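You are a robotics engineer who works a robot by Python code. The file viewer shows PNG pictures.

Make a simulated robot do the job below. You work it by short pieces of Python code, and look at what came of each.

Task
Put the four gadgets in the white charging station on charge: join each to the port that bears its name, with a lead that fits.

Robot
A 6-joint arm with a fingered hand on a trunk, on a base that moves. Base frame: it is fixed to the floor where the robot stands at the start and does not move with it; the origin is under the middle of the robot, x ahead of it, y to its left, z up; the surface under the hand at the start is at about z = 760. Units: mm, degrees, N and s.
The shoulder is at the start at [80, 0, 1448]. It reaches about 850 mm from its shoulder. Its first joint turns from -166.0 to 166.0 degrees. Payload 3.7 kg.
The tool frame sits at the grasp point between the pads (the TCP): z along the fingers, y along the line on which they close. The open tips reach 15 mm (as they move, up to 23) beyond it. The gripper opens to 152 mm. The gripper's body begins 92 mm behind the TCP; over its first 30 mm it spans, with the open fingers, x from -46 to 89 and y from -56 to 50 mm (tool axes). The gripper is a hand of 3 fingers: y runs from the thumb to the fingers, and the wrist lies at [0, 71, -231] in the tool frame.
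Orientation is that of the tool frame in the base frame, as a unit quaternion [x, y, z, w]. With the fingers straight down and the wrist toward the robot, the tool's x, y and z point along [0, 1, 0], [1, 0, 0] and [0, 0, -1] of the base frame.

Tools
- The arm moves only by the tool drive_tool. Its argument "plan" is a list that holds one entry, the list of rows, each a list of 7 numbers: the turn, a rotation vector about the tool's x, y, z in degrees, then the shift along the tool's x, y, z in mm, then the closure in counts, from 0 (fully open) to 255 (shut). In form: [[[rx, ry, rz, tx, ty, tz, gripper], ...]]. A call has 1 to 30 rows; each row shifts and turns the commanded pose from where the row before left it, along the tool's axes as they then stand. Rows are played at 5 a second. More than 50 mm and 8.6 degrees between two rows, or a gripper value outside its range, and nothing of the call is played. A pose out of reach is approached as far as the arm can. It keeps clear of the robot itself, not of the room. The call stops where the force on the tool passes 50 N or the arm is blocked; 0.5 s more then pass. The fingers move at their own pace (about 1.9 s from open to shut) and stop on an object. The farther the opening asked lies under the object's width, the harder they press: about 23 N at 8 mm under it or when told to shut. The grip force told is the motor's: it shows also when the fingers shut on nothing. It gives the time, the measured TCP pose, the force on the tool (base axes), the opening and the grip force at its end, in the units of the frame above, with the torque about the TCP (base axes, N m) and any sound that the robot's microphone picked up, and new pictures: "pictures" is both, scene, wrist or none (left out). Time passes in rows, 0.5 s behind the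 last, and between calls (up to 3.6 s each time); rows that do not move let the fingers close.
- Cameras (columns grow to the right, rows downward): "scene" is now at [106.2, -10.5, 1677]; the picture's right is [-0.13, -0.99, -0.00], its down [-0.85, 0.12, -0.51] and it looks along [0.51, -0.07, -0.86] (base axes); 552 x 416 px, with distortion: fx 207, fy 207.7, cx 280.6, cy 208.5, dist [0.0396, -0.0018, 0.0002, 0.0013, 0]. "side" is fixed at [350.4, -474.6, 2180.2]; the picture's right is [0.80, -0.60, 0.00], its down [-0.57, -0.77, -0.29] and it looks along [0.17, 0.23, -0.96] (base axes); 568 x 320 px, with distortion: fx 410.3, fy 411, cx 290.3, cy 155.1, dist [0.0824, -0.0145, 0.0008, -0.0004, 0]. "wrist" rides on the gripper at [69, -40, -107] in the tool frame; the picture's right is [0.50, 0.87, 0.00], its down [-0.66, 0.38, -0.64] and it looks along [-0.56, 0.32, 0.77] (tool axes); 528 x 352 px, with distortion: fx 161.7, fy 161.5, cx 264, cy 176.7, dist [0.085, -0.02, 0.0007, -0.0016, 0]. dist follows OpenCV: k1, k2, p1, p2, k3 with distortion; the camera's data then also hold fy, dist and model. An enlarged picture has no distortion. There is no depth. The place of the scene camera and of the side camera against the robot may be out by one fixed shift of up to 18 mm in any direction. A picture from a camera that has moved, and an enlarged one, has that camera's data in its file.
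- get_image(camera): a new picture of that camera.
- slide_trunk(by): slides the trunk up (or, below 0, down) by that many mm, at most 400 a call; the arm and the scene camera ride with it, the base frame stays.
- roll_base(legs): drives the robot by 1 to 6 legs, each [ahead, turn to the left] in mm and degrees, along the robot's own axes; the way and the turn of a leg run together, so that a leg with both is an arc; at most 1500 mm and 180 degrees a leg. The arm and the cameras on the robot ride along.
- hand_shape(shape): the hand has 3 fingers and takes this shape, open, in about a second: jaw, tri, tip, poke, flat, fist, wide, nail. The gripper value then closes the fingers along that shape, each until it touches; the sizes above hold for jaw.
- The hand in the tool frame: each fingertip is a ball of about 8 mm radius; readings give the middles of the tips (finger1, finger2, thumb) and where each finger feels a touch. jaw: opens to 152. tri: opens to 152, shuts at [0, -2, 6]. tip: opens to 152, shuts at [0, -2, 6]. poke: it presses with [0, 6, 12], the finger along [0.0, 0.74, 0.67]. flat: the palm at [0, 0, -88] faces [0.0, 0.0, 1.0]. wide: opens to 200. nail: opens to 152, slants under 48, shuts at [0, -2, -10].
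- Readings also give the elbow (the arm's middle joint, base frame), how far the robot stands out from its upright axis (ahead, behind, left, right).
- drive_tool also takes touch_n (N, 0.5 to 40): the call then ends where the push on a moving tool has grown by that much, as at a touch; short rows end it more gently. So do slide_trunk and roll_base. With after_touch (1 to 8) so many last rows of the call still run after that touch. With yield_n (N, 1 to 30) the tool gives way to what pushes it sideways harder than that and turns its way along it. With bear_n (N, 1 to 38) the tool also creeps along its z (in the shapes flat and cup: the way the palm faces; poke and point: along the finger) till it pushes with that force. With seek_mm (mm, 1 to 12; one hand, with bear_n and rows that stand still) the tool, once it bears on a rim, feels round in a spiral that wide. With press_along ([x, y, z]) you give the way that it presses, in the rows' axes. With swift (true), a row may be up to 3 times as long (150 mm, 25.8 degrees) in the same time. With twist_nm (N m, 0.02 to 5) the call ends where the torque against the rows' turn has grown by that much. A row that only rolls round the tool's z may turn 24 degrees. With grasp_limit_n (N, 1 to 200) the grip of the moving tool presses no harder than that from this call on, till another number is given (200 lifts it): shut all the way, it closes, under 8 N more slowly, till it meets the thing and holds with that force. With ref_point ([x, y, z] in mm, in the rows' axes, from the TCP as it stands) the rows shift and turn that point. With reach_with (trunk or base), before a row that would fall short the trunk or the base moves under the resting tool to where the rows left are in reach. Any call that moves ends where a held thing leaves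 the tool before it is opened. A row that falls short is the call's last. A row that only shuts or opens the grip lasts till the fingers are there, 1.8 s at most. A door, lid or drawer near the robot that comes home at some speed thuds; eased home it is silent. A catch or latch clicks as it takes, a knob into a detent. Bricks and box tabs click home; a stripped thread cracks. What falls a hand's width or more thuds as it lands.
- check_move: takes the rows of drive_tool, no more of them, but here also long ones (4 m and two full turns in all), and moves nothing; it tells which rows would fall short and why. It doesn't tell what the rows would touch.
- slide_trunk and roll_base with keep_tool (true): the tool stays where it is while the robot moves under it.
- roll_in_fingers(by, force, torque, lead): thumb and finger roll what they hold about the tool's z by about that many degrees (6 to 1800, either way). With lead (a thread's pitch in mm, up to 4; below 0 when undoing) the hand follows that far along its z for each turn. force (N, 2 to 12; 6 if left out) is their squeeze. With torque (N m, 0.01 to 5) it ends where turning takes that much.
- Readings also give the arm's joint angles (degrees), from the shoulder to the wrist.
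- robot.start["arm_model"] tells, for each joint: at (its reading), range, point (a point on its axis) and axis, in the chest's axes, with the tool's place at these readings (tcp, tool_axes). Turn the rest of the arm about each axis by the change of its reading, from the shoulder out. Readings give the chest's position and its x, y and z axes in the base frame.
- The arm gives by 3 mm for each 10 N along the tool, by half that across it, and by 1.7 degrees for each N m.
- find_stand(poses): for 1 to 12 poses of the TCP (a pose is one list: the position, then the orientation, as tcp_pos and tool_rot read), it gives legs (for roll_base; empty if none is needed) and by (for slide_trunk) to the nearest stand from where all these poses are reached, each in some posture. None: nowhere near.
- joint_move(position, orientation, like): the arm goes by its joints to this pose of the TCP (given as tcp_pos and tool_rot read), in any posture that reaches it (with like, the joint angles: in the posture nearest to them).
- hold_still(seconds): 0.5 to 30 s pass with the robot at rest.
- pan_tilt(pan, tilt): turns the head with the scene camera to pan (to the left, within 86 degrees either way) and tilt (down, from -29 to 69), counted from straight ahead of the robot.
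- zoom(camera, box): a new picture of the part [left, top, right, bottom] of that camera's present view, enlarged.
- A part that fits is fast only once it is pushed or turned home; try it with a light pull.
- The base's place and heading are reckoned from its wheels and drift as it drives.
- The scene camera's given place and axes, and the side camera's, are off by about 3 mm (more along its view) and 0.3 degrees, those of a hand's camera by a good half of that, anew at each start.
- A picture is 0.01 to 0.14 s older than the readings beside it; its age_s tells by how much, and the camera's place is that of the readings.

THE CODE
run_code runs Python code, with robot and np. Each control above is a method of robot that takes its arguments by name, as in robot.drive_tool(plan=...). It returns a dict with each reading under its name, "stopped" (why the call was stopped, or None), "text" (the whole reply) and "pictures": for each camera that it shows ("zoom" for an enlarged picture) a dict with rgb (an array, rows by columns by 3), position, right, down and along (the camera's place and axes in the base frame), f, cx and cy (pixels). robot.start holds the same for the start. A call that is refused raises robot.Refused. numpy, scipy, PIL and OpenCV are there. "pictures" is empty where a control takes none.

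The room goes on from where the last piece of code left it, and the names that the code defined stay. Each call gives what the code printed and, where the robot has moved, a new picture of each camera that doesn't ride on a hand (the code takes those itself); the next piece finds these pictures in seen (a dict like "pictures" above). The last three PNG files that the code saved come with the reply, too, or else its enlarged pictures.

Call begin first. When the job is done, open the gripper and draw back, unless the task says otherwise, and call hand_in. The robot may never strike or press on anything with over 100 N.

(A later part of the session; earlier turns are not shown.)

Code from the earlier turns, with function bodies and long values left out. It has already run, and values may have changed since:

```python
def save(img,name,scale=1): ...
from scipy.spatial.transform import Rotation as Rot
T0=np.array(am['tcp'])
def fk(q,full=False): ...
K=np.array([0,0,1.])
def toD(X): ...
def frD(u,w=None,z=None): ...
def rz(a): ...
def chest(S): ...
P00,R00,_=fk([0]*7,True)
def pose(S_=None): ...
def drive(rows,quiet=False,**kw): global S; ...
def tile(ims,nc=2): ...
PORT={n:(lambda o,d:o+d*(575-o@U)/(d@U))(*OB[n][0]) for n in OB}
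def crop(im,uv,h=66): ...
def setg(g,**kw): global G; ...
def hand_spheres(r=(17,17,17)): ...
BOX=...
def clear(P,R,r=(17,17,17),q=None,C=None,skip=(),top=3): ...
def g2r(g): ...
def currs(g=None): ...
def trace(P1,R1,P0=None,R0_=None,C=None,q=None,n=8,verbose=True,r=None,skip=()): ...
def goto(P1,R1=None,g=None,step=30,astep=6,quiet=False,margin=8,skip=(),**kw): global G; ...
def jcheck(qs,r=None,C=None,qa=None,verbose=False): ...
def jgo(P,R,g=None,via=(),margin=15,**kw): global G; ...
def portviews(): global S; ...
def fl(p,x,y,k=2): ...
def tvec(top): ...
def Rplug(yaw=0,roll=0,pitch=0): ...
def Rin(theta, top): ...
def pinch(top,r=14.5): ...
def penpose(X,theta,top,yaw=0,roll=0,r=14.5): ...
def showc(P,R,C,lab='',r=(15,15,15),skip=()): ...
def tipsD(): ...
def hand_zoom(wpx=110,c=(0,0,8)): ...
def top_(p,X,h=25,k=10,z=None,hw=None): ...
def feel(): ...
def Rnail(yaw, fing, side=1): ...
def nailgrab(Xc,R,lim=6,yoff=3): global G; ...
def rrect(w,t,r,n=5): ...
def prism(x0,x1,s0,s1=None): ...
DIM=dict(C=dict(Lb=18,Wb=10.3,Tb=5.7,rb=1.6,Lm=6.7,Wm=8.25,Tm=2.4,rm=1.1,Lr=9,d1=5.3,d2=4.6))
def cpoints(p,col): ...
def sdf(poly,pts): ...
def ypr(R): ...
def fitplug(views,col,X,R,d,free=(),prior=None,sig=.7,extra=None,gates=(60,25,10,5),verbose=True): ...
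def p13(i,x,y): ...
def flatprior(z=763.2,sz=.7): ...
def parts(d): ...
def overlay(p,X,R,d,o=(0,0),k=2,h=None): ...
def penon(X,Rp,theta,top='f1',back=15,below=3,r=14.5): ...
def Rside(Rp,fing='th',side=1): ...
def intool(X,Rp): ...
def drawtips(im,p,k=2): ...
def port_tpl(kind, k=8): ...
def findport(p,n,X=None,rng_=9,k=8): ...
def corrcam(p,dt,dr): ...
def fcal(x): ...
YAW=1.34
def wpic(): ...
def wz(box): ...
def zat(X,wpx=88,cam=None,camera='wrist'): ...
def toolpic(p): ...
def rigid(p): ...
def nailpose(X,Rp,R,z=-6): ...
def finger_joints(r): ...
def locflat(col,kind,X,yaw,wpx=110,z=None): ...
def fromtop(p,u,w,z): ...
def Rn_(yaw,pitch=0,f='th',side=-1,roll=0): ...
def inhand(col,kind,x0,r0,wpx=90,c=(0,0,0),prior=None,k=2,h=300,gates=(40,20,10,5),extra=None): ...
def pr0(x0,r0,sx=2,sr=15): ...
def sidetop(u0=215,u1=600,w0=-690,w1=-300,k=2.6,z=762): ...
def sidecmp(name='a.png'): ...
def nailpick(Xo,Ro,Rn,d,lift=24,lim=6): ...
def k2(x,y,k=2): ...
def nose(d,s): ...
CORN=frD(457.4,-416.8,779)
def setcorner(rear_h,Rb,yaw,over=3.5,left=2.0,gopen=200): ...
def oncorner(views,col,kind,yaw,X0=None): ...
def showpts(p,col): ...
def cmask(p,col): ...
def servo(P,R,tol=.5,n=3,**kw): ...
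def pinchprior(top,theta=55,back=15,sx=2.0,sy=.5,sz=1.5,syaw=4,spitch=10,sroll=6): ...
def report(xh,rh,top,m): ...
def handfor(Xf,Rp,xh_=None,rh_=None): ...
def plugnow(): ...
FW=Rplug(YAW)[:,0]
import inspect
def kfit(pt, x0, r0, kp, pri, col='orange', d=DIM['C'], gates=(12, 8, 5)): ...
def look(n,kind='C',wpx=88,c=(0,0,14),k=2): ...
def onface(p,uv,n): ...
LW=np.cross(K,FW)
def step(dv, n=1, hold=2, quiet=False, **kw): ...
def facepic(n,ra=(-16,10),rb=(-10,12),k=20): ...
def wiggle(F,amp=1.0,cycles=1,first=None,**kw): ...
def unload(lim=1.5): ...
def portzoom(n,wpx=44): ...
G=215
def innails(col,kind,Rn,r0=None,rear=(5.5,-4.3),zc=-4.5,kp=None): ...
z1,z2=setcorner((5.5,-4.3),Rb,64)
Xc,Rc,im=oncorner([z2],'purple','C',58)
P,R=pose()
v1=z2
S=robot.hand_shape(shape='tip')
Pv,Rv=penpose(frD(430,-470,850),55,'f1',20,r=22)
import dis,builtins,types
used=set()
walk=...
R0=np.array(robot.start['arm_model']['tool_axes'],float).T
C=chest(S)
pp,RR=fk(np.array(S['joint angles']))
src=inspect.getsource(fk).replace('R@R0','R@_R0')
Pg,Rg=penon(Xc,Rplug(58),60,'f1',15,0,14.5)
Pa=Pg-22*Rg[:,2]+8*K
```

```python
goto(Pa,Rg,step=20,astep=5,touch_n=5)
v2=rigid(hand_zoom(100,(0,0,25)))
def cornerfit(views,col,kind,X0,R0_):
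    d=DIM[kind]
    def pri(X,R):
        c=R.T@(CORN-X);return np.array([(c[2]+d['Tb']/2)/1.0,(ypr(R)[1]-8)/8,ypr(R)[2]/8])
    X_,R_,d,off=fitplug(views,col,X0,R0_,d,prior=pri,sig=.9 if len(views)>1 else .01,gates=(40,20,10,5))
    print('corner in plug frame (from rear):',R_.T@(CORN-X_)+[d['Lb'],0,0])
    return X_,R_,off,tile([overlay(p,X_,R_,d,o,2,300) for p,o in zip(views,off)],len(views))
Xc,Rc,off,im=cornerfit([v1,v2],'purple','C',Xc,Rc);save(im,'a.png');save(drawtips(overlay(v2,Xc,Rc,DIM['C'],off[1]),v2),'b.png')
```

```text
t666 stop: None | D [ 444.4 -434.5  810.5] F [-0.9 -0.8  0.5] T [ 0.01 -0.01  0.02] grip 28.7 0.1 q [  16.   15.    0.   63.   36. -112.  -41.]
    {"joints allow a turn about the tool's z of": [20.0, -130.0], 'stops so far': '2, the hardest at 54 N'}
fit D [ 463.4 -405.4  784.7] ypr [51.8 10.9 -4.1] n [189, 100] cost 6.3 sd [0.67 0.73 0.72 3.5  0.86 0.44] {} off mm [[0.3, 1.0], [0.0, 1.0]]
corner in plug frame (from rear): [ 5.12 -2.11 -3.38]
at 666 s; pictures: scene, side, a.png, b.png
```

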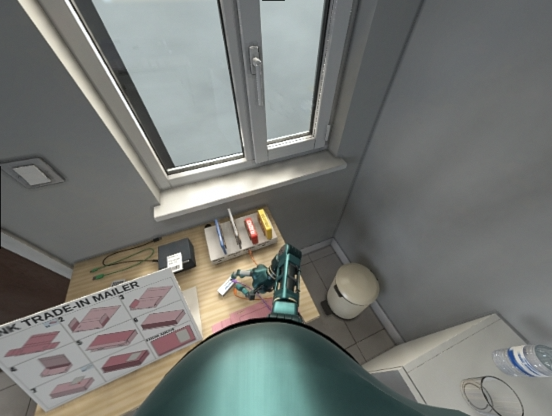

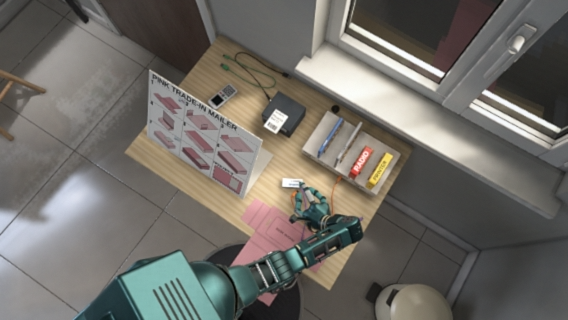

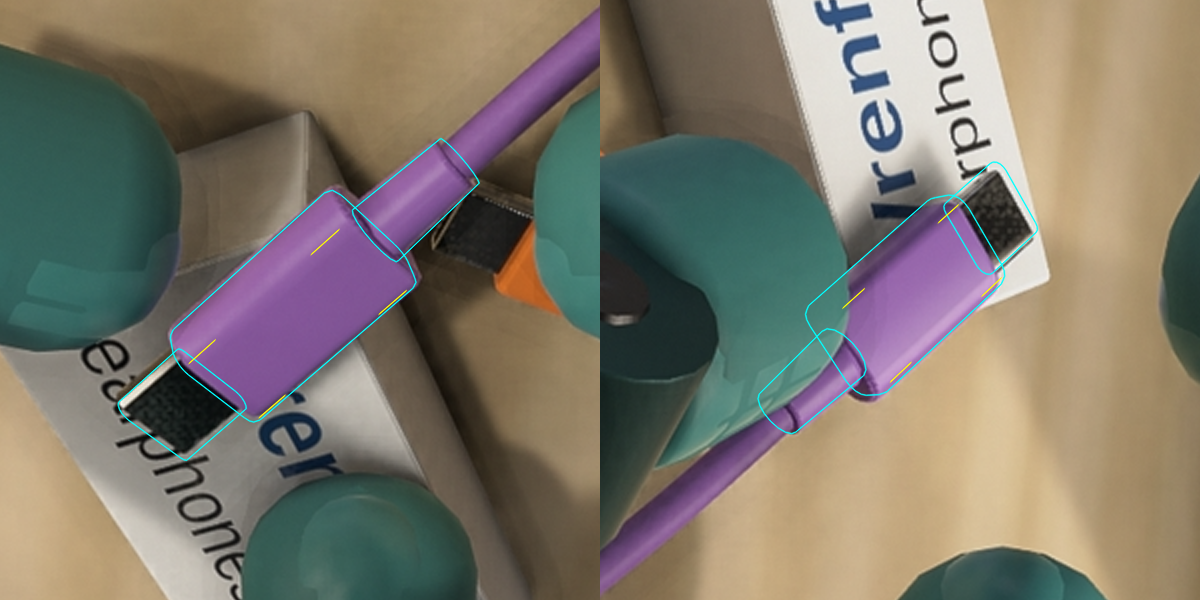

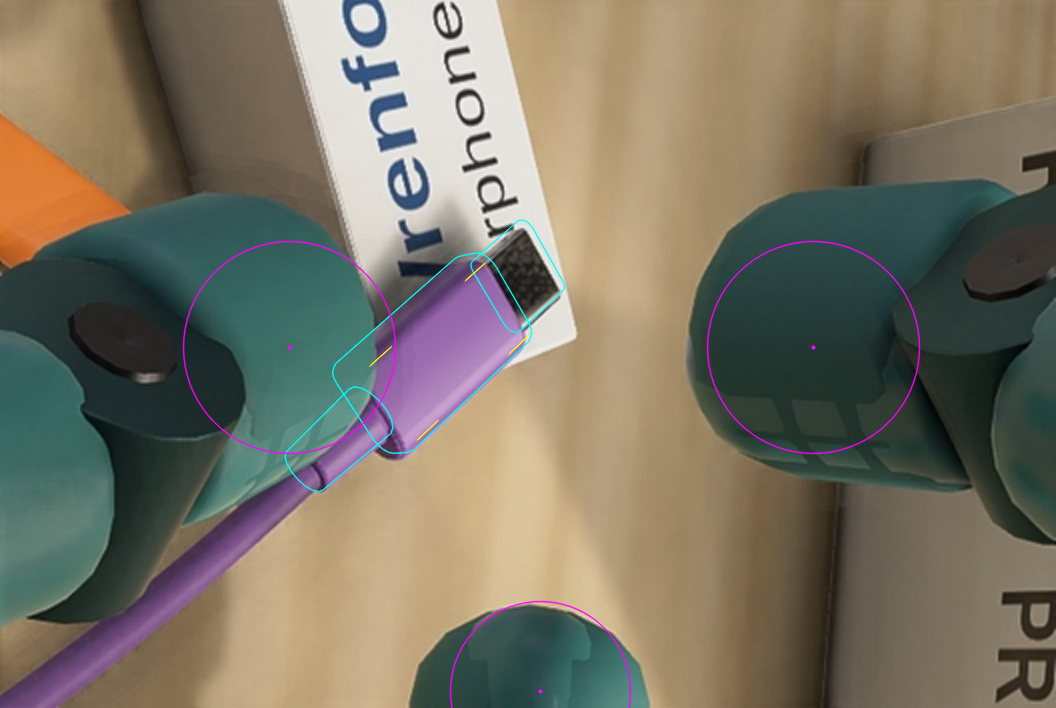

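```python
def fitrel(col,kind,Xw,Rw,wpx=90,c=(0,0,12),sp=1.5,sa=2.5,kp=None):
    # plug pose in the tool frame, with a prior from its known world pose
    P,R=pose();x0=R.T@(Xw-P);r0=R.T@Rw;pt=toolpic(hand_zoom(wpx,c));d=DIM[kind]
    pri=lambda X,R_:np.r_[((X-10*R_[:,0])-(x0-10*r0[:,0]))/sp,np.degrees(Rot.from_matrix(r0.T@R_).as_rotvec())/sa]
    x,r,_,off=fitplug([pt],col,x0,r0,d,prior=pri,sig=.01,gates=(40,20,10,5),verbose=False,extra=kp)
    return x,r,pt,overlay(pt,x,r,d,(0,0),2)
Xpin=Xc-15*Rc[:,0];Xpin[2]=782
Pg,Rg=penpose(Xpin,60,'f1',55,r=14.5)
goto(Pg-6*Rg[:,2]+2*K,Rg,step=6,margin=0,skip=('ear',),touch_n=2.5,quiet=True)
goto(Pg,Rg,step=2,margin=0,skip=('ear',),touch_n=2.5)
x,r,pt,im=fitrel('purple','C',Xc,Rc);print('pinch in plug frame',r.T@(pinch('f1')-x),'ypr',ypr(pose()[1]@r));save(im,'a.png')
```

```text
t668 stop: None | D [ 451.2 -416.3  790.6] F [-0.9  0.2  0.2] T [ 0.    0.   -0.04] grip 28.7 0.0 q [  13.   15.    0.   59.   38. -105.  -39.]
    {"joints allow a turn about the tool's z of": [70.0, -130.0], 'stops so far': '2, the hardest at 54 N'}
pinch in plug frame [-15.37   2.69   0.28] ypr [52.49 10.14 -3.36]
at 668 s; pictures: scene, side, a.png
```

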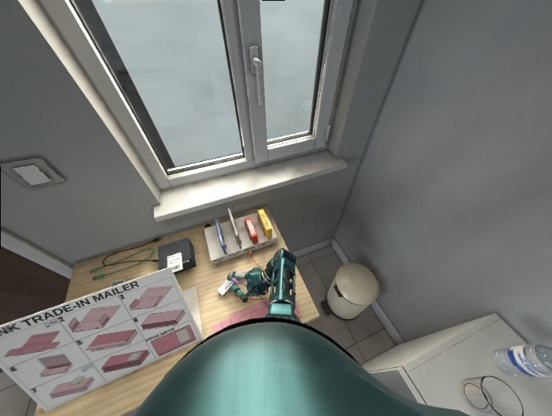

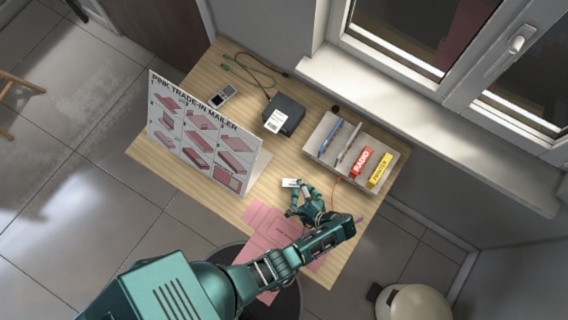

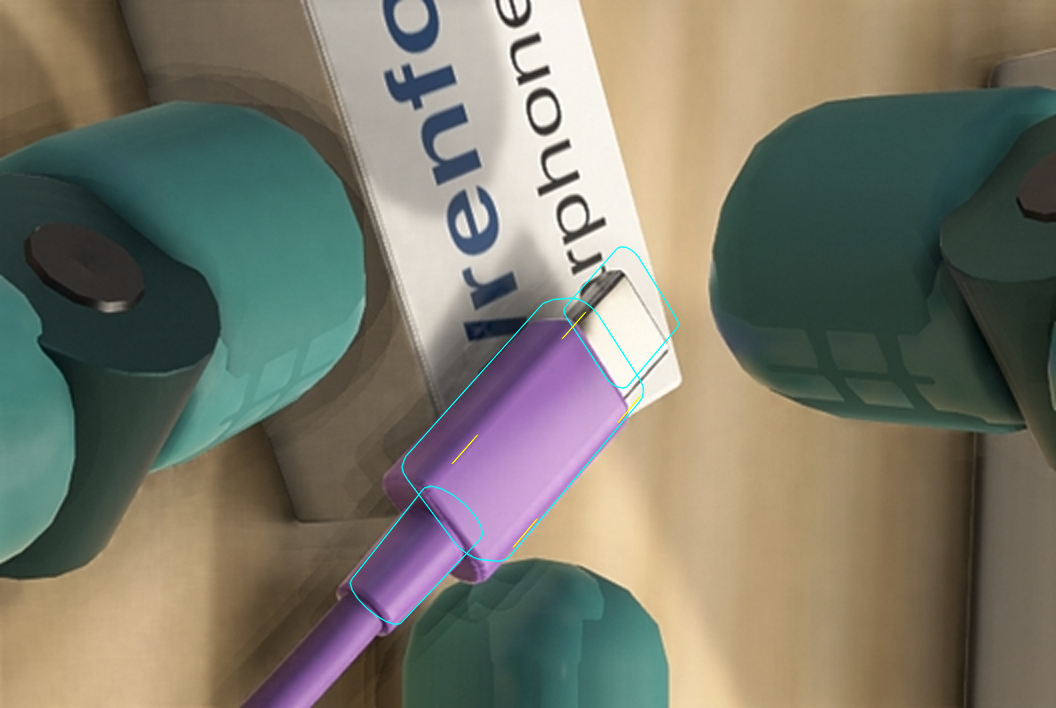

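```python
def refit(pt,col,kind,x0,r0,kp,sp=1.5,sa=2.5):
    d=DIM[kind]
    pri=lambda X,R_:np.r_[((X-10*R_[:,0])-(x0-10*r0[:,0]))/sp,np.degrees(Rot.from_matrix(r0.T@R_).as_rotvec())/sa]
    return kfit(pt,x0,r0,kp,pri,col,d)
P,R=pose();dC=DIM['C']
x,r=refit(pt,'purple','C',R.T@(Xc-P),R.T@Rc,[(nose(dC,1),np.array([619,271])/2),(nose(dC,-1),np.array([670,347])/2)])
print('pinch in plug frame',r.T@(pinch('f1')-x),'ypr',ypr(pose()[1]@r));save(overlay(pt,x,r,dC),'a.png')
```

```text
pinch in plug frame [-14.9    2.98   0.97] ypr [49.71  7.32 -4.4 ]
at 668 s; pictures: a.png
```

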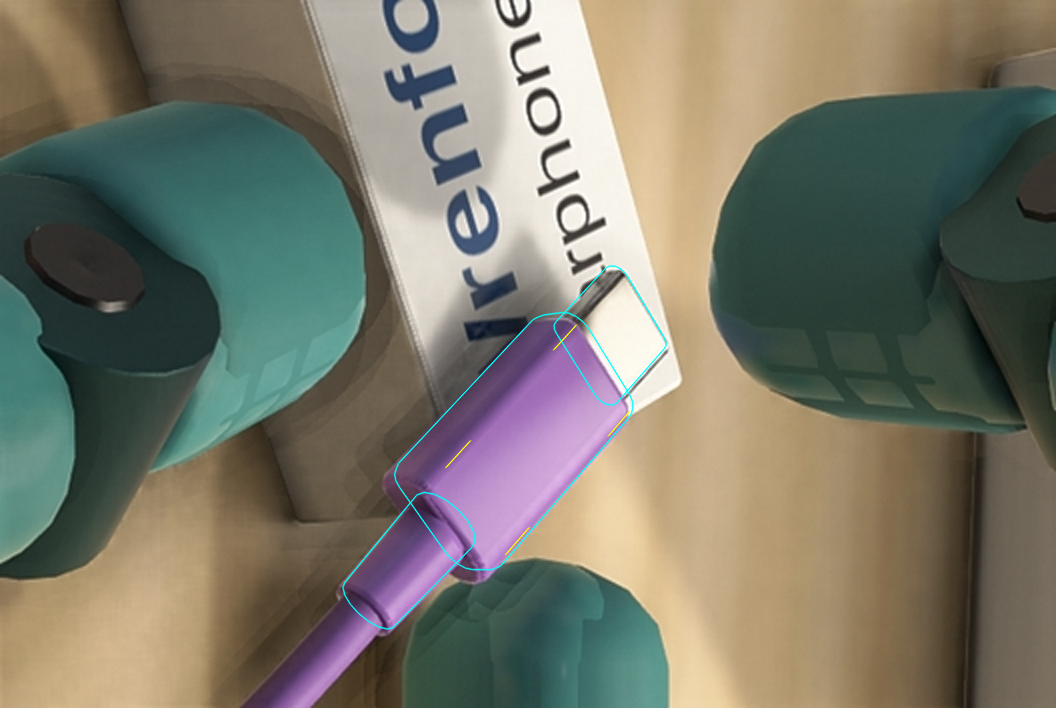

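```python
Rp=Rplug(52);step(Rp@np.array([-.8,-2.0,0]),2,2,True)
setg(240,grasp_limit_n=8);drive([[0,0,0,0,0,0,G]]*3);feel()
i1=hand_zoom(90,(0,0,12))
step(10*K+Rp@np.array([-2,0,0]),4,2);feel()
pz=hand_zoom(90,(0,0,12));pt=toolpic(pz)
save(i1['rgb'],'a.png',2);save(pz['rgb'],'b.png',2)
```

```text
t672 stop: None | D [ 453.7 -418.7  790.9] F [-0.1 -0.6  0.2] T [-0.01  0.01 -0.01] grip 9.9 2.0 q [  14.   15.    0.   58.   38. -105.  -39.]
    {'mean force': [-0.21, -0.04, 0.04], 'touch': [None, [-7.8, 0.9, 5.8], [-3.7, -8.6, 5.3]], "joints allow a turn about the tool's z of": [60.0, -130.0], 'stops so far': '2, the hardest at 54 N'}
tips [[8.5, 4.8, 5.5], [-12.2, 6.8, 6.3], [0.2, -14.8, 5.6]] touch [None, [-7.8, 0.9, 5.8], [-3.7, -8.6, 5.3]]
  tipsD [[459.2, -410.8, 796.6], [464.6, -424.1, 781.5], [443.8, -410.3, 781.9]]  touchD [None, [458.6, -419.9, 782.5], [449.6, -414.8, 781.8]]
t674 stop: None | D [ 451.3 -421.5  801.4] F [0.1 0.3 0.7] T [ 0.02  0.02 -0.01] grip 9.8 2.1 q [  14.   14.    0.   62.   38. -107.  -38.]
    {'mean force': [0.17, 0.0, -0.17], 'touch': [[2.2, 3.3, 10.8], [-7.4, 1.1, 6.3], [-3.4, -7.7, 4.7]], "joints allow a turn about the tool's z of": [210.0, -140.0], 'stops so far': '2, the hardest at 54 N'}
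tips [[6.6, 4.1, 4.7], [-11.0, 6.5, 5.8], [0.2, -14.8, 5.6]] touch [[2.2, 3.3, 10.8], [-7.4, 1.1, 6.3], [-3.4, -7.7, 4.7]]
  tipsD [[456.1, -415.2, 805.8], [461.4, -426.4, 793.0], [441.4, -413.1, 792.4]]  touchD [[459.1, -413.4, 799.1], [456.5, -422.2, 793.2], [447.6, -418.1, 793.2]]
at 674 s; pictures: scene, side, a.png, b.png
```

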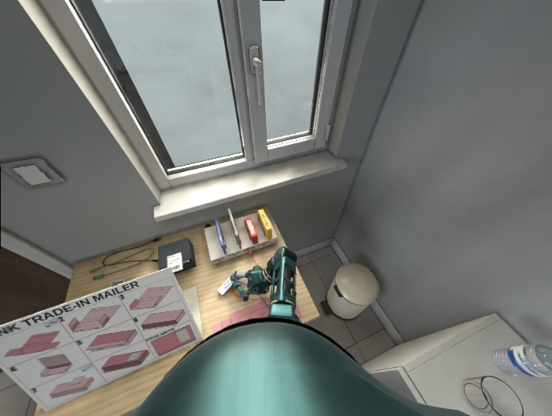

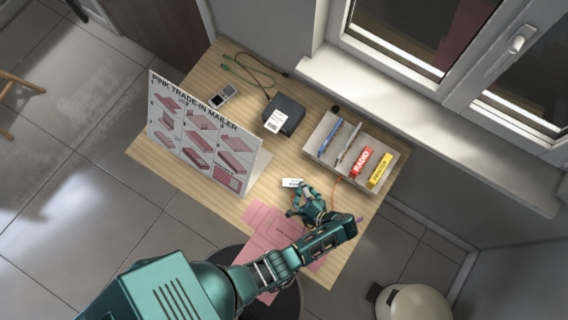

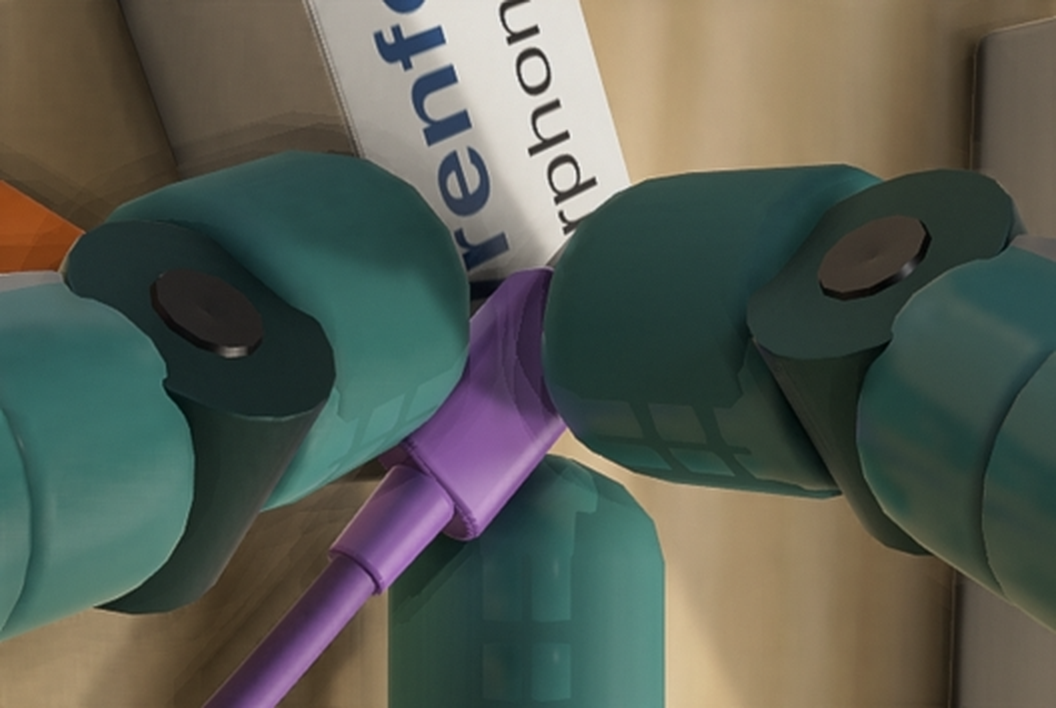

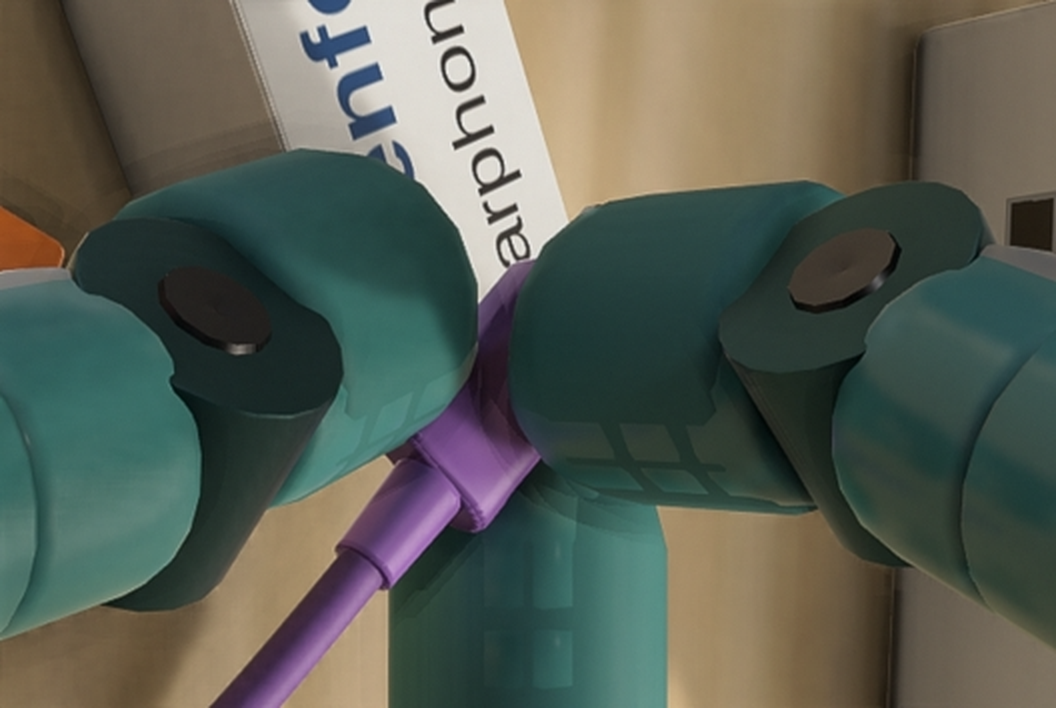

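```python
setg(246,grasp_limit_n=12);drive([[0,0,0,0,0,0,G]]*5);feel()
P,R=pose();goto(P+[0,0,10]+Rp@np.array([-10,0,0]),R,step=5,margin=0,quiet=True)
pz=hand_zoom(90,(0,0,12));pt=toolpic(pz);save(pz['rgb'],'a.png',2);feel()
```

```text
t676 stop: None | D [ 451.4 -421.6  801.5] F [-0.3  0.   0. ] T [0.   0.   0.02] grip 8.8 7.3 q [  14.   14.    0.   62.   38. -107.  -38.]
    {'mean force': [0.04, -0.04, 0.08], 'touch': [[-1.1, 0.4, 7.1], [-7.0, 1.8, 5.6], [-1.8, -6.8, 4.9]], "joints allow a turn about the tool's z of": [210.0, -140.0], 'stops so far': '2, the hardest at 54 N'}
tips [[4.1, 2.8, 3.2], [-11.0, 6.5, 5.8], [-0.2, -13.2, 6.4]] touch [[-1.1, 0.4, 7.1], [-7.0, 1.8, 5.6], [-1.8, -6.8, 4.9]]
  tipsD [[454.7, -417.5, 804.2], [461.5, -426.4, 793.1], [443.3, -413.3, 792.5]]  touchD [[455.4, -417.4, 797.3], [456.8, -422.6, 794.2], [448.3, -417.3, 794.8]]
tips [[4.1, 2.8, 3.2], [-11.0, 6.5, 5.8], [0.5, -11.8, 6.3]] touch [[-0.7, 0.2, 6.5], [-7.7, 2.7, 6.4], [-2.5, -7.3, 5.9]]
  tipsD [[448.0, -425.2, 813.1], [454.9, -434.1, 802.0], [437.7, -421.0, 802.5]]  touchD [[448.2, -425.1, 806.7], [451.4, -430.4, 802.6], [441.8, -424.5, 802.4]]
at 677 s; pictures: scene, side, a.png
```

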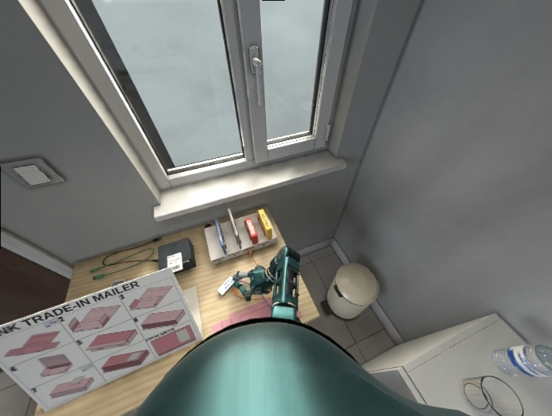

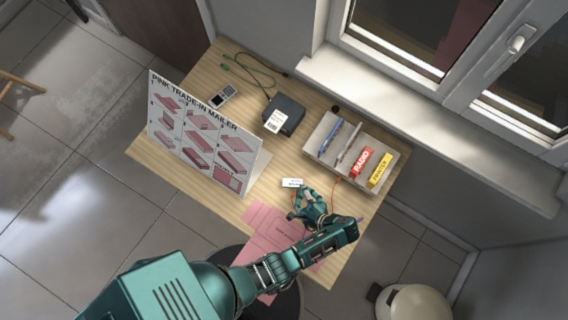

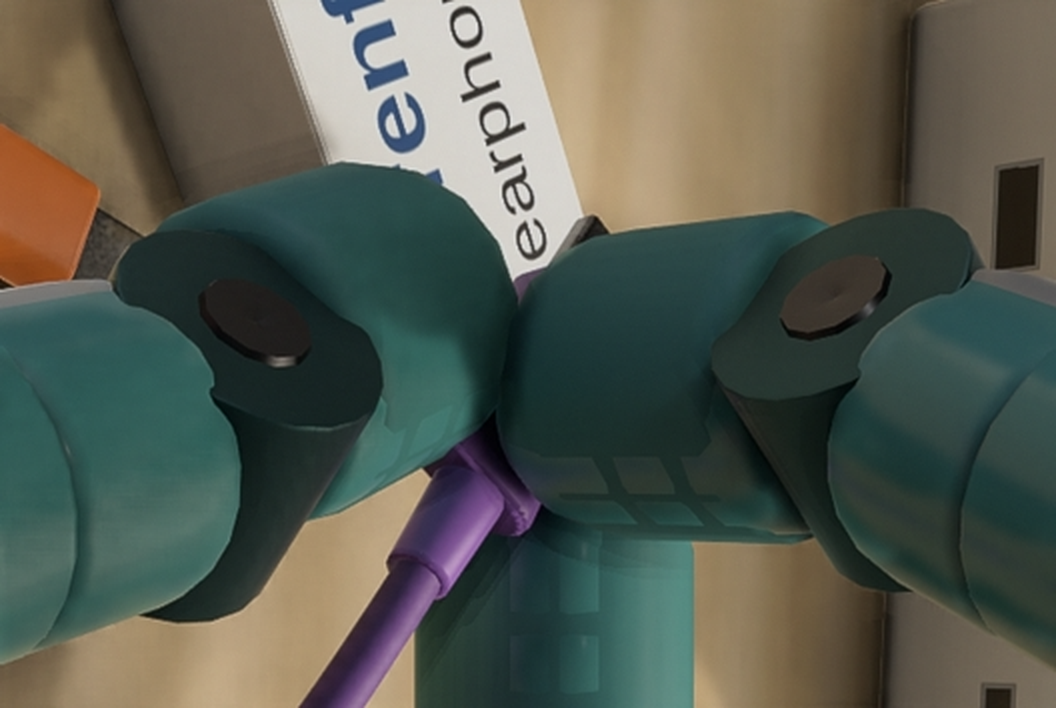

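```python
x0,r0,pri,m=pinchprior('f1',62,14.5,syaw=5)
xh,rh=kfit(pt,x0,r0,[(nose(dC,1),np.array([591,216])/2),((-27.6,0,0),np.array([417,578])/2)],pri,'purple')
report(xh,rh,'f1',m);print(xh);save(overlay(pt,xh,rh,dC),'a.png')
Yp=PORT['sPRINTER']
for back in (30,7):
    P1,R1=handfor(Yp-back*FW,Rplug(YAW));showc(P1,R1,chest(S),'back %d'%back,r=currs())
P1,R1=handfor(Yp-45*FW+25*K,Rplug(YAW));print(trace(P1,R1))
```

```text
in hand: theta 63.6 yaw -0.0 roll -2.3 pinch in plug frame [-13.75   0.13  -0.14] top tip [-11.49  -0.35  10.81]
[ 0.09  0.58 18.3 ]
back 30 [  2.  -1.   0.  76.  56. -58.   2.] 57 [  96. -457. 1024.] [ 331. -514.  919.] [(-5.2, 'ear', 'th'), (10.4, 'desk', 'f2'), (26.2, 'station', 'f1')]
back 7 [  1.   3.   0.  71.  56. -57.   2.] 58 [ 119. -462. 1027.] [ 354. -513.  919.] [(2.0, 'ear', 'th'), (3.2, 'station', 'f1'), (10.4, 'desk', 'f2')]
   0.12 [  16.   10.    0.   70.   41. -107.  -32.] 8 [ 153. -494. 1036.] [ 377. -609.  955.] [(16.0, 'ear', 'th'), (34.1, 'desk', 'f2')]
   0.25 [  16.    7.    0.   73.   44. -103.  -26.] 12 [ 139. -487. 1032.] [ 363. -602.  953.] [(16.5, 'ear', 'th'), (34.4, 'desk', 'f2')]
   0.38 [ 15.   5.   0.  76.  47. -98. -21.] 17 [ 125. -479. 1029.] [ 351. -592.  952.] [(17.1, 'ear', 'th'), (34.6, 'desk', 'f2')]
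   0.5 [ 14.   2.   0.  79.  49. -92. -16.] 23 [ 112. -471. 1026.] [ 340. -580.  950.] [(17.8, 'ear', 'th'), (34.9, 'desk', 'f2')]
   0.62 [ 13.  -0.   0.  81.  51. -86. -11.] 29 [ 100. -464. 1025.] [ 331. -566.  949.] [(18.6, 'ear', 'th'), (35.1, 'desk', 'f2')]
   0.75 [ 10.  -2.   0.  83.  53. -79.  -5.] 36 [  89. -458. 1024.] [ 324. -550.  947.] [(19.1, 'ear', 'th'), (35.3, 'desk', 'f2')]
   0.88 [  7.  -4.   0.  85.  53. -71.   0.] 44 [  79. -454. 1023.] [ 319. -533.  946.] [(19.2, 'ear', 'th'), (35.5, 'desk', 'f2')]
   1.0 [  3.  -5.   0.  86.  53. -62.   7.] 53 [  72. -452. 1023.] [ 316. -514.  944.] [(19.5, 'ear', 'th'), (35.4, 'desk', 'f2')]
(np.float64(8.155711474004377), (16.0, 'ear', 'th'))
at 677 s; pictures: a.png
```

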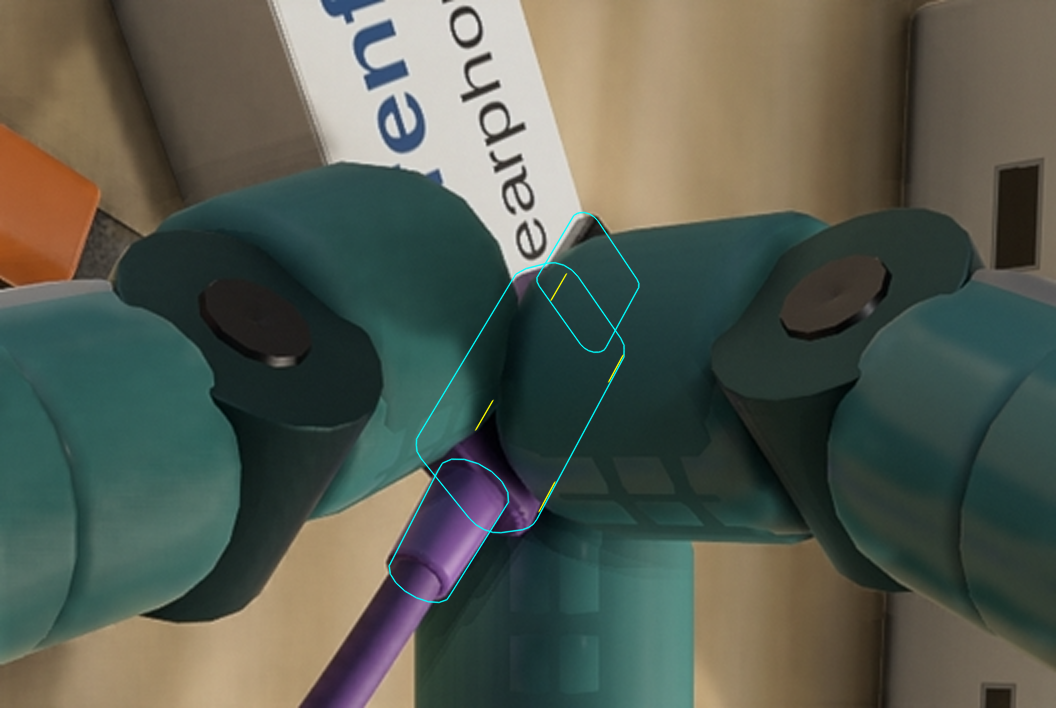

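```python
OBB={'ear':(np.array([454.3,-379.8,769.5]),29.0,np.array([15.7,35.3,9.5]))}
BOX.pop('ear',None)
src=inspect.getsource(clear).replace("    a=np.array([305,760.])","""    for n,(c_,yw,h_) in OBB.items():
        if n in skip: continue
        dd=np.abs((X-c_)@rz(yw))-h_;d=np.linalg.norm(np.maximum(dd,0),axis=1)+np.minimum(dd.max(1),0)-rad
        i=d.argmin();res.append((round(float(d[i]),1),n,NAMES[ids[i]]))
    a=np.array([305,760.])""")
exec(src);CLEARSRC=src
c_,yw,h_=OBB['ear'];print([(c_+rz(yw)@(h_*[a,b,1])).round() for a in (-1,1) for b in (-1,1)])
for n in ('sPRINTER','sRADIO'):
  for back,up in ((30,0),(20,0),(16,0),(12,0),(7,0),(20,8),(30,12)):
    P1,R1=handfor(PORT[n]-back*FW+up*K,Rplug(YAW));print(n,back,up,clear(P1,R1,currs()))
print(finger_joints(12),finger_joints(18))
```

```text
[array([ 458., -418.,  779.]), array([ 423., -357.,  779.]), array([ 485., -403.,  779.]), array([ 451., -341.,  779.])]
sPRINTER 30 0 [(-5.0, 'ear', 'th'), (10.4, 'desk', 'f2'), (26.2, 'station', 'f1')]
sPRINTER 20 0 [(-5.0, 'ear', 'th'), (10.4, 'desk', 'f2'), (16.2, 'station', 'f1')]
sPRINTER 16 0 [(-4.2, 'ear', 'th'), (10.4, 'desk', 'f2'), (12.2, 'station', 'f1')]
sPRINTER 12 0 [(-1.7, 'ear', 'th'), (8.2, 'station', 'f1'), (10.4, 'desk', 'f2')]
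sPRINTER 7 0 [(1.6, 'ear', 'th'), (3.2, 'station', 'f1'), (10.4, 'desk', 'f2')]
sPRINTER 20 8 [(3.0, 'ear', 'th'), (16.3, 'station', 'f1'), (18.4, 'desk', 'f2')]
sPRINTER 30 12 [(7.0, 'ear', 'th'), (22.4, 'desk', 'f2'), (26.6, 'station', 'f1')]
sRADIO 30 0 [(-3.6, 'ear', 'f2'), (10.4, 'desk', 'f2'), (27.8, 'station', 'f1')]
sRADIO 20 0 [(0.3, 'ear', 'f2'), (10.4, 'desk', 'f2'), (17.8, 'station', 'f1')]
sRADIO 16 0 [(1.5, 'ear', 'f2'), (10.4, 'desk', 'f2'), (13.8, 'station', 'f1')]
sRADIO 12 0 [(2.8, 'ear', 'f2'), (9.8, 'station', 'f1'), (10.4, 'desk', 'f2')]
sRADIO 7 0 [(4.6, 'ear', 'f2'), (4.8, 'station', 'f1'), (10.4, 'desk', 'f2')]
sRADIO 20 8 [(5.3, 'ear', 'f2'), (17.8, 'station', 'f1'), (18.4, 'desk', 'f2')]
sRADIO 30 12 [(5.3, 'ear', 'f2'), (22.4, 'desk', 'f2'), (28.2, 'station', 'f1')]
(array([ 40., -92.]), array([ 46.92, -38.95]), array([ 23.39, -12.23]), array([12.,  6.])) (array([ 40., -92.]), array([ 51.84, -39.83]), array([ 29.23, -12.34]), array([18.,  6.]))
at 677 s; pictures: none, as the robot has not moved
```

```python
RI=Rplug(YAW,0,-3)
P1,R1=handfor(Yp-45*FW+25*K,RI);goto(P1,R1,step=12,astep=4,quiet=True)
P1,R1=handfor(Yp-22*FW+6*K,RI);goto(P1,R1,step=6,margin=2,touch_n=3)
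p,Y,im=look('sPRINTER');save(im,'a.png');feel()
```

```text
t682 stop: None | D [ 527.1 -445.5  793. ] F [0.7 0.5 0.6] T [-0.01  0.03 -0.02] grip 8.5 9.5 q [  2.   0.   0.  78.  52. -62.   8.]
    {'touch': [[-0.7, 0.3, 5.8], [-6.2, 2.6, 5.3], [-2.4, -7.0, 4.9]], "joints allow a turn about the tool's z of": [110.0, -220.0], 'stops so far': '2, the hardest at 54 N'}
port score 0.96 [ 567.2 -442.   775.6] port - nose tip (f,l,n) [17.1  2.8 -8.4] plug ypr [ 1.4 -2.8  0. ]
tips [[4.4, 2.9, 2.9], [-11.0, 6.5, 5.8], [0.5, -11.8, 6.3]] touch [[-0.7, 0.3, 5.8], [-6.2, 2.6, 5.3], [-2.4, -7.0, 4.9]]
  tipsD [[532.2, -445.9, 796.2], [529.3, -456.3, 784.3], [529.7, -434.7, 785.6]]  touchD [[531.9, -445.9, 789.8], [529.8, -450.6, 786.7], [528.5, -440.3, 785.9]]
at 682 s; pictures: scene, side, a.png
```

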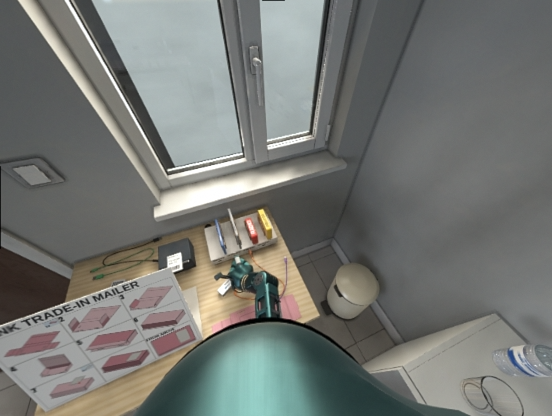

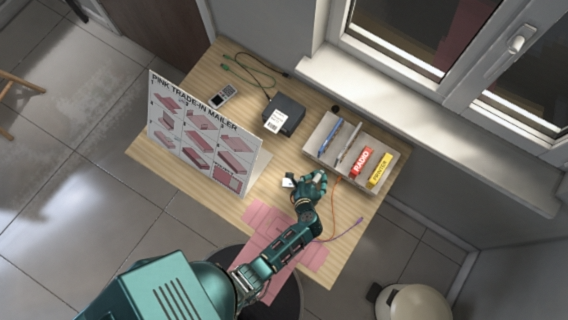

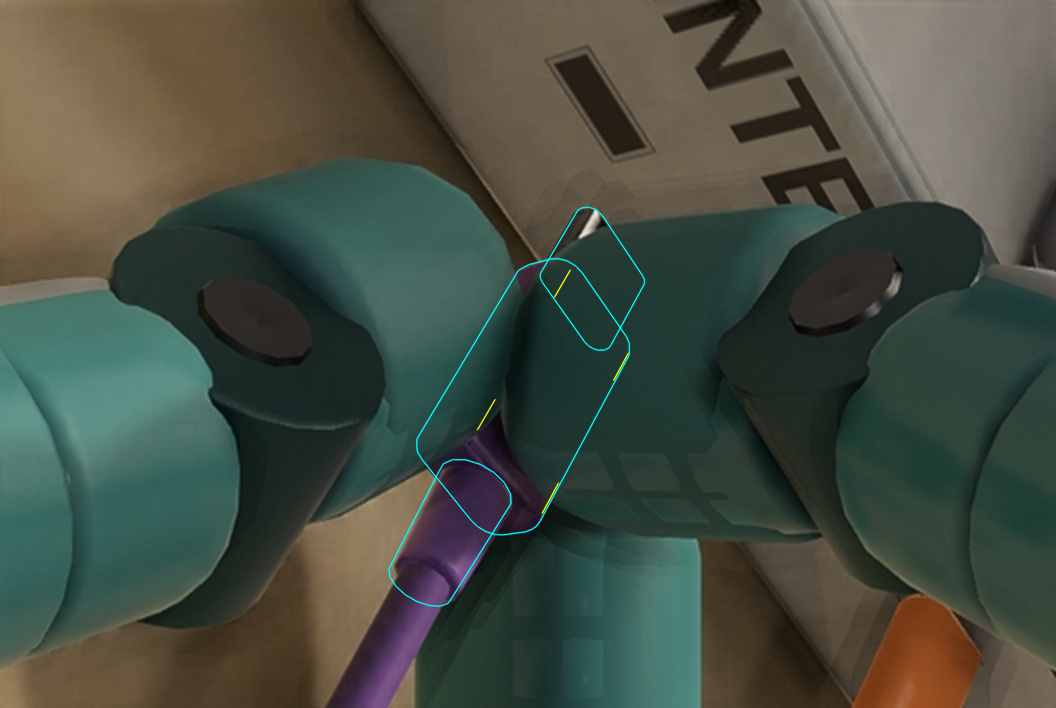

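```python
Rf=Rplug(YAW)
step(Rf@np.array([7,2.8,-3]),3,0,True,touch_n=3);step(Rf@np.array([5,.5,-4.5]),4,2,touch_n=3);feel()
pz,im1=facepic('sPRINTER')
step(7*FW,14,touch_n=2);feel()
pz,im2=facepic('sPRINTER');save(tile([im1,im2]),'a.png');save(pz['rgb'],'b.png',2)
```

```text
t685 stop: None | D [ 538.9 -440.3  787.7] F [-0.4  0.1 -0.3] T [0.02 0.02 0.  ] grip 9.9 11.9 q [  1.   2.   0.  74.  53. -59.   7.]
    {'mean force': [0.01, 0.16, -0.09], 'touch': [[-0.9, -0.8, 6.6], [-6.3, 2.1, 4.7], [-2.4, -7.0, 5.0]], "joints allow a turn about the tool's z of": [100.0, -220.0], 'stops so far': '2, the hardest at 54 N'}
tips [[3.0, 2.6, 1.8], [-11.0, 6.5, 5.8], [-0.4, -12.3, 4.7]] touch [[-0.9, -0.8, 6.6], [-6.3, 2.1, 4.7], [-2.4, -7.0, 5.0]]
  tipsD [[542.4, -441.1, 790.2], [541.2, -451.1, 779.0], [539.6, -429.5, 780.2]]  touchD [[544.1, -439.8, 783.5], [541.0, -445.0, 781.4], [540.4, -435.1, 780.6]]
cam own - rigid [ 1.57 -1.02  1.25]
t689 stop: None | D [ 544.1 -439.5  787.1] F [-2.1  0.4  0.6] T [0.03 0.01 0.  ] grip 9.5 11.9 q [  0.   3.   0.  72.  53. -59.   7.]
    {'mean force': [-1.77, -0.62, -0.01], 'touch': [[-1.2, 0.0, 5.9], [-7.4, 1.8, 4.6], [-2.0, -6.6, 5.3]], "joints allow a turn about the tool's z of": [100.0, -220.0], 'stops so far': '2, the hardest at 54 N'}
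tips [[4.4, 2.2, 2.8], [-11.0, 6.5, 5.8], [-0.4, -12.3, 4.7]] touch [[-1.2, 0.0, 5.9], [-7.4, 1.8, 4.6], [-2.0, -6.6, 5.3]]
  tipsD [[549.0, -439.2, 790.0], [546.4, -450.2, 778.4], [544.8, -428.7, 779.6]]  touchD [[548.8, -439.8, 783.3], [545.6, -444.4, 779.8], [546.2, -434.4, 780.3]]
cam own - rigid [ 2.3  -0.22  0.65]
at 689 s; pictures: scene, side, a.png, b.png
```

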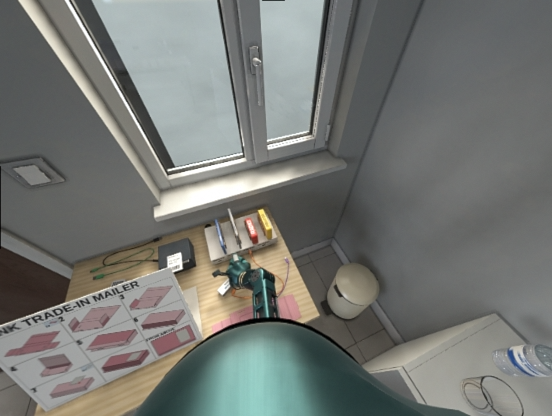

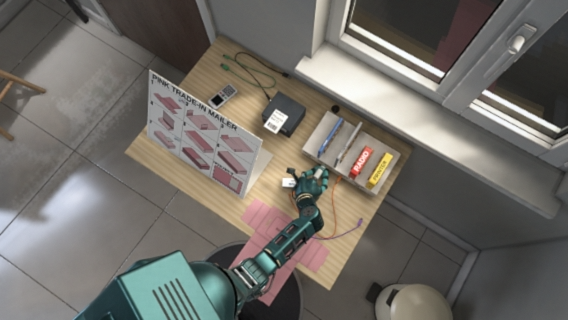

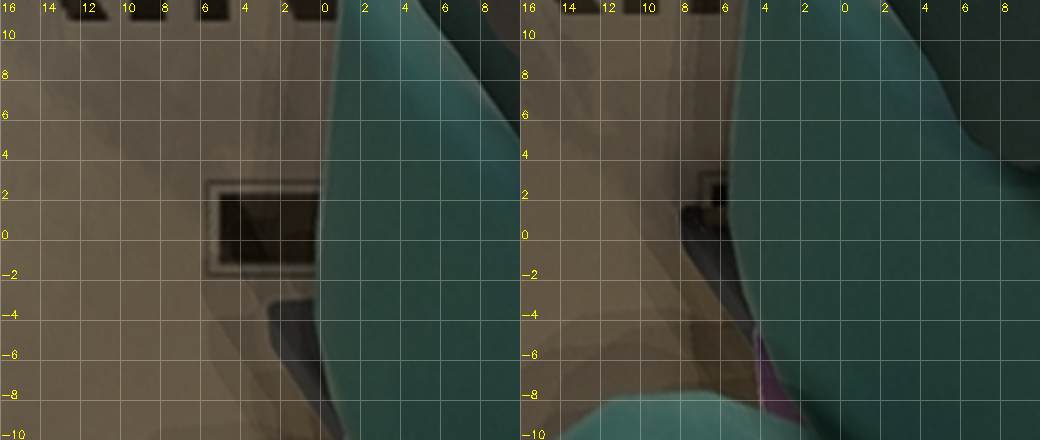

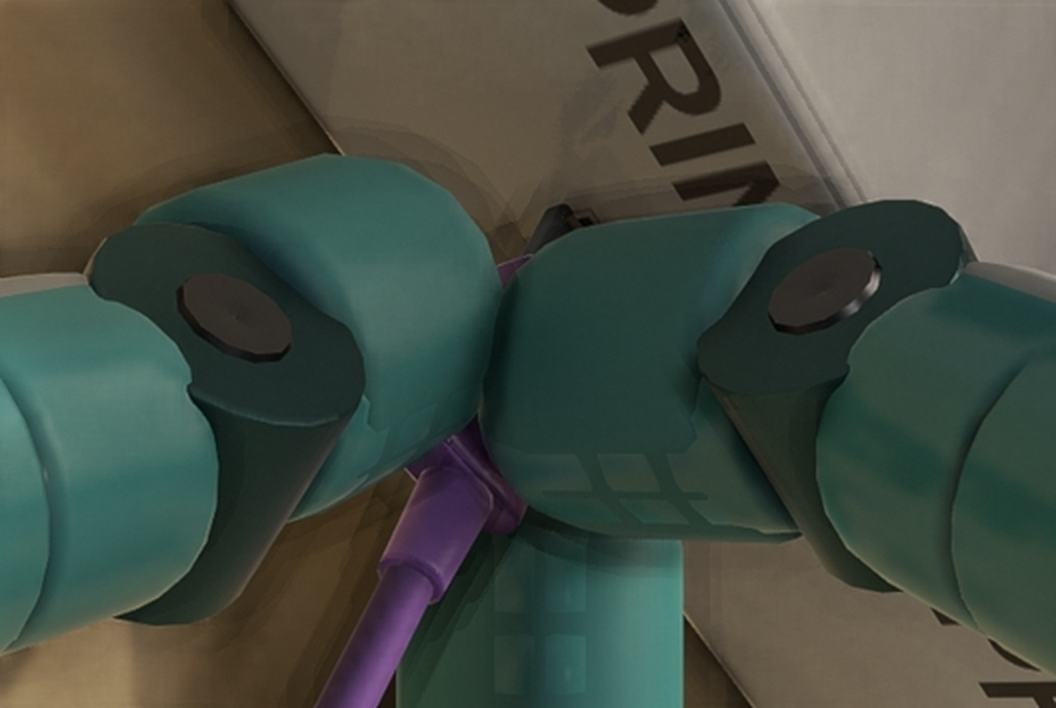

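```python
step(-2.0*FW,1,1,True);step(.5*K-2.2*LW,2,2,True)
step(4*FW,8,touch_n=3)
pz,im1=facepic('sPRINTER');save(im1,'a.png');save(pz['rgb'],'b.png',2)
```

```text
t693 stop: stopped in row 9: the force on the tool changed by as much as was asked; the commanded pose now lies on the row's line, as far along as the tool got | D [ 545.6 -441.4  788.3] F [-1.2  0.   0.5] T [-0.01  0.   -0.03] grip 9.7 11.4 q [  1.   3.   0.  72.  53. -59.   7.]
    {'touch': [[-0.8, 0.5, 4.9], [-6.2, 1.7, 5.3], [-1.9, -8.0, 5.4]], "joints allow a turn about the tool's z of": [100.0, -220.0], 'stops so far': '2, the hardest at 54 N', 'stopped in row 9': "the force on the tool changed by as much as was asked; the commanded pose now lies on the row's line, as far along as the tool got"}
cam own - rigid [ 1.16 -1.43  1.43]
at 693 s; pictures: scene, side, a.png, b.png
```

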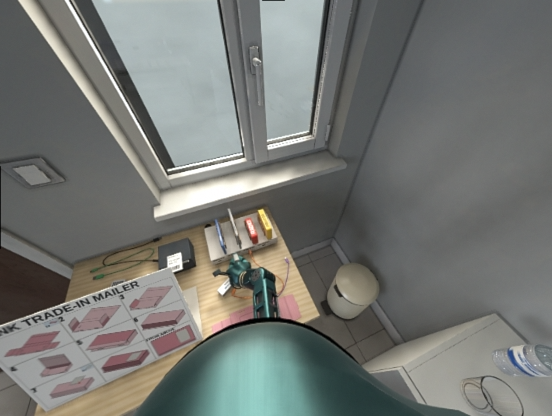

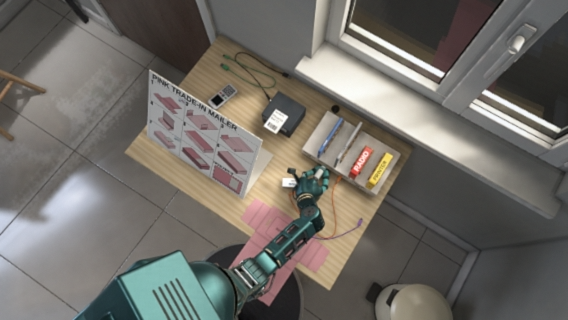

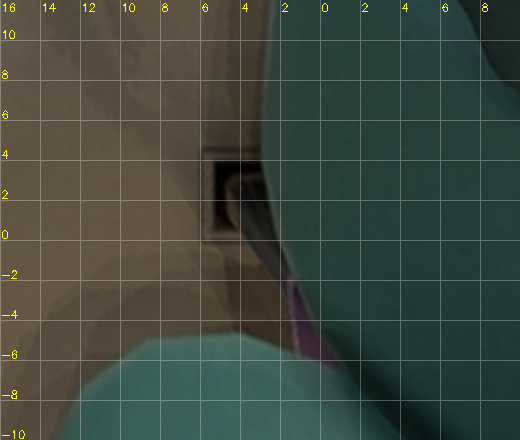

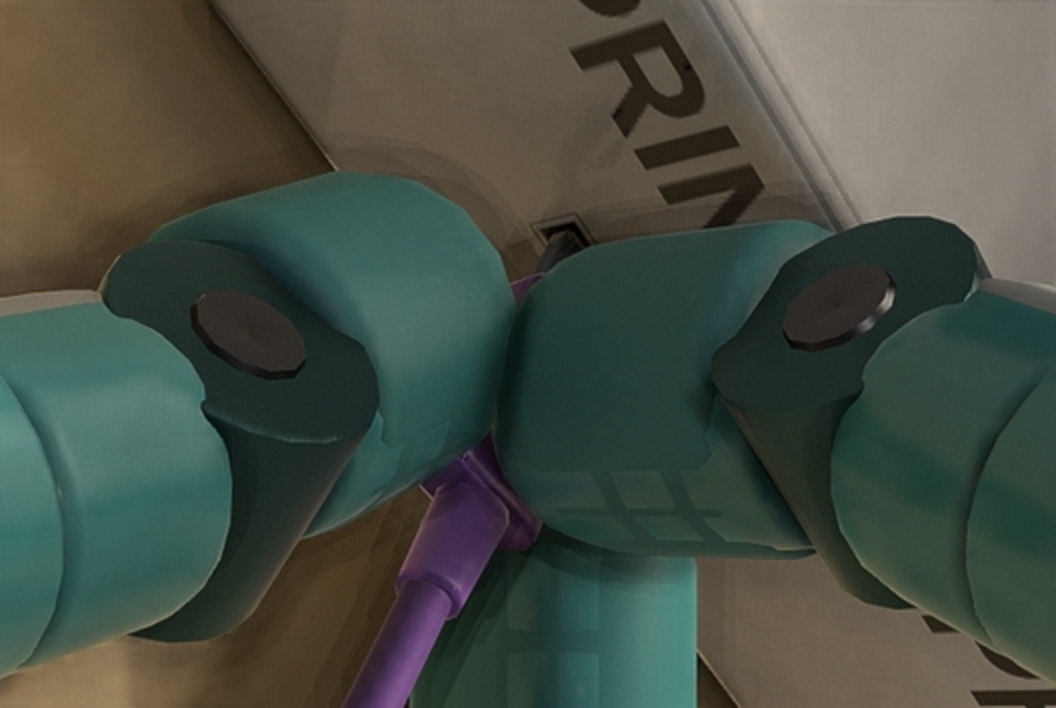

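```python
def push(F,n=8,**kw):
    Pa_,Ra_=pose();ax=[float(x) for x in Ra_.T@FW]
    drive([[0,0,0,0,0,0,G]]*n,True,bear_n=F,press_along=ax,**kw)
    print('push',F,'moved',(Rplug(YAW).T@(pose()[0]-Pa_)).round(1),'u',toD(pose()[0])[0].round(1),'F',toD(S['wrist_force']).round(1),'T',toD(S['wrist_torque']).round(2),'HEARD' if 'heard' in S else '',S.get('heard',''),S['stopped'] or '')
    return S.get('heard')
push(10,8,grasp_limit_n=16);pz,im1=facepic('sPRINTER')
wiggle(15,.7,1);pz,im2=facepic('sPRINTER');feel()
save(tile([im1,im2]),'a.png');save(pz['rgb'],'b.png',2)
```

```text
push 10 moved [ 2.1  0.5 -0.8] u 547.8 F [-10.   -0.1   2.1] T [-0.01  0.01 -0.02]   
cam own - rigid [ 1.67 -2.4   2.29]
t699 stop: None | D [ 550.2 -441.2  786.4] F [-14.3  -0.6   4.9] T [ 0.01  0.05 -0.01] grip 10.9 16.3 q [  0.   5.   0.  70.  53. -59.   7.]
    {'mean force': [-13.32, -6.05, 3.83], 'touch': [[-0.4, 2.2, 8.3], [-7.4, 2.0, 5.2], [-2.1, -6.5, 5.1]], "joints allow a turn about the tool's z of": [100.0, -220.0], 'stops so far': '2, the hardest at 54 N'}
moved [ 2.45 -0.33 -1.1 ]
cam own - rigid [ 0.43 -0.7   1.18]
tips [[3.9, 2.1, 2.5], [-11.1, 5.6, 5.4], [0.6, -12.4, 5.1]] touch [[-0.4, 2.2, 8.3], [-7.4, 2.0, 5.2], [-2.1, -6.5, 5.1]]
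  tipsD [[554.6, -441.1, 789.0], [551.8, -451.2, 777.4], [551.6, -429.8, 779.4]]  touchD [[557.8, -443.0, 782.9], [552.2, -446.3, 778.9], [552.0, -436.3, 779.7]]
at 699 s; pictures: scene, side, a.png, b.png
```

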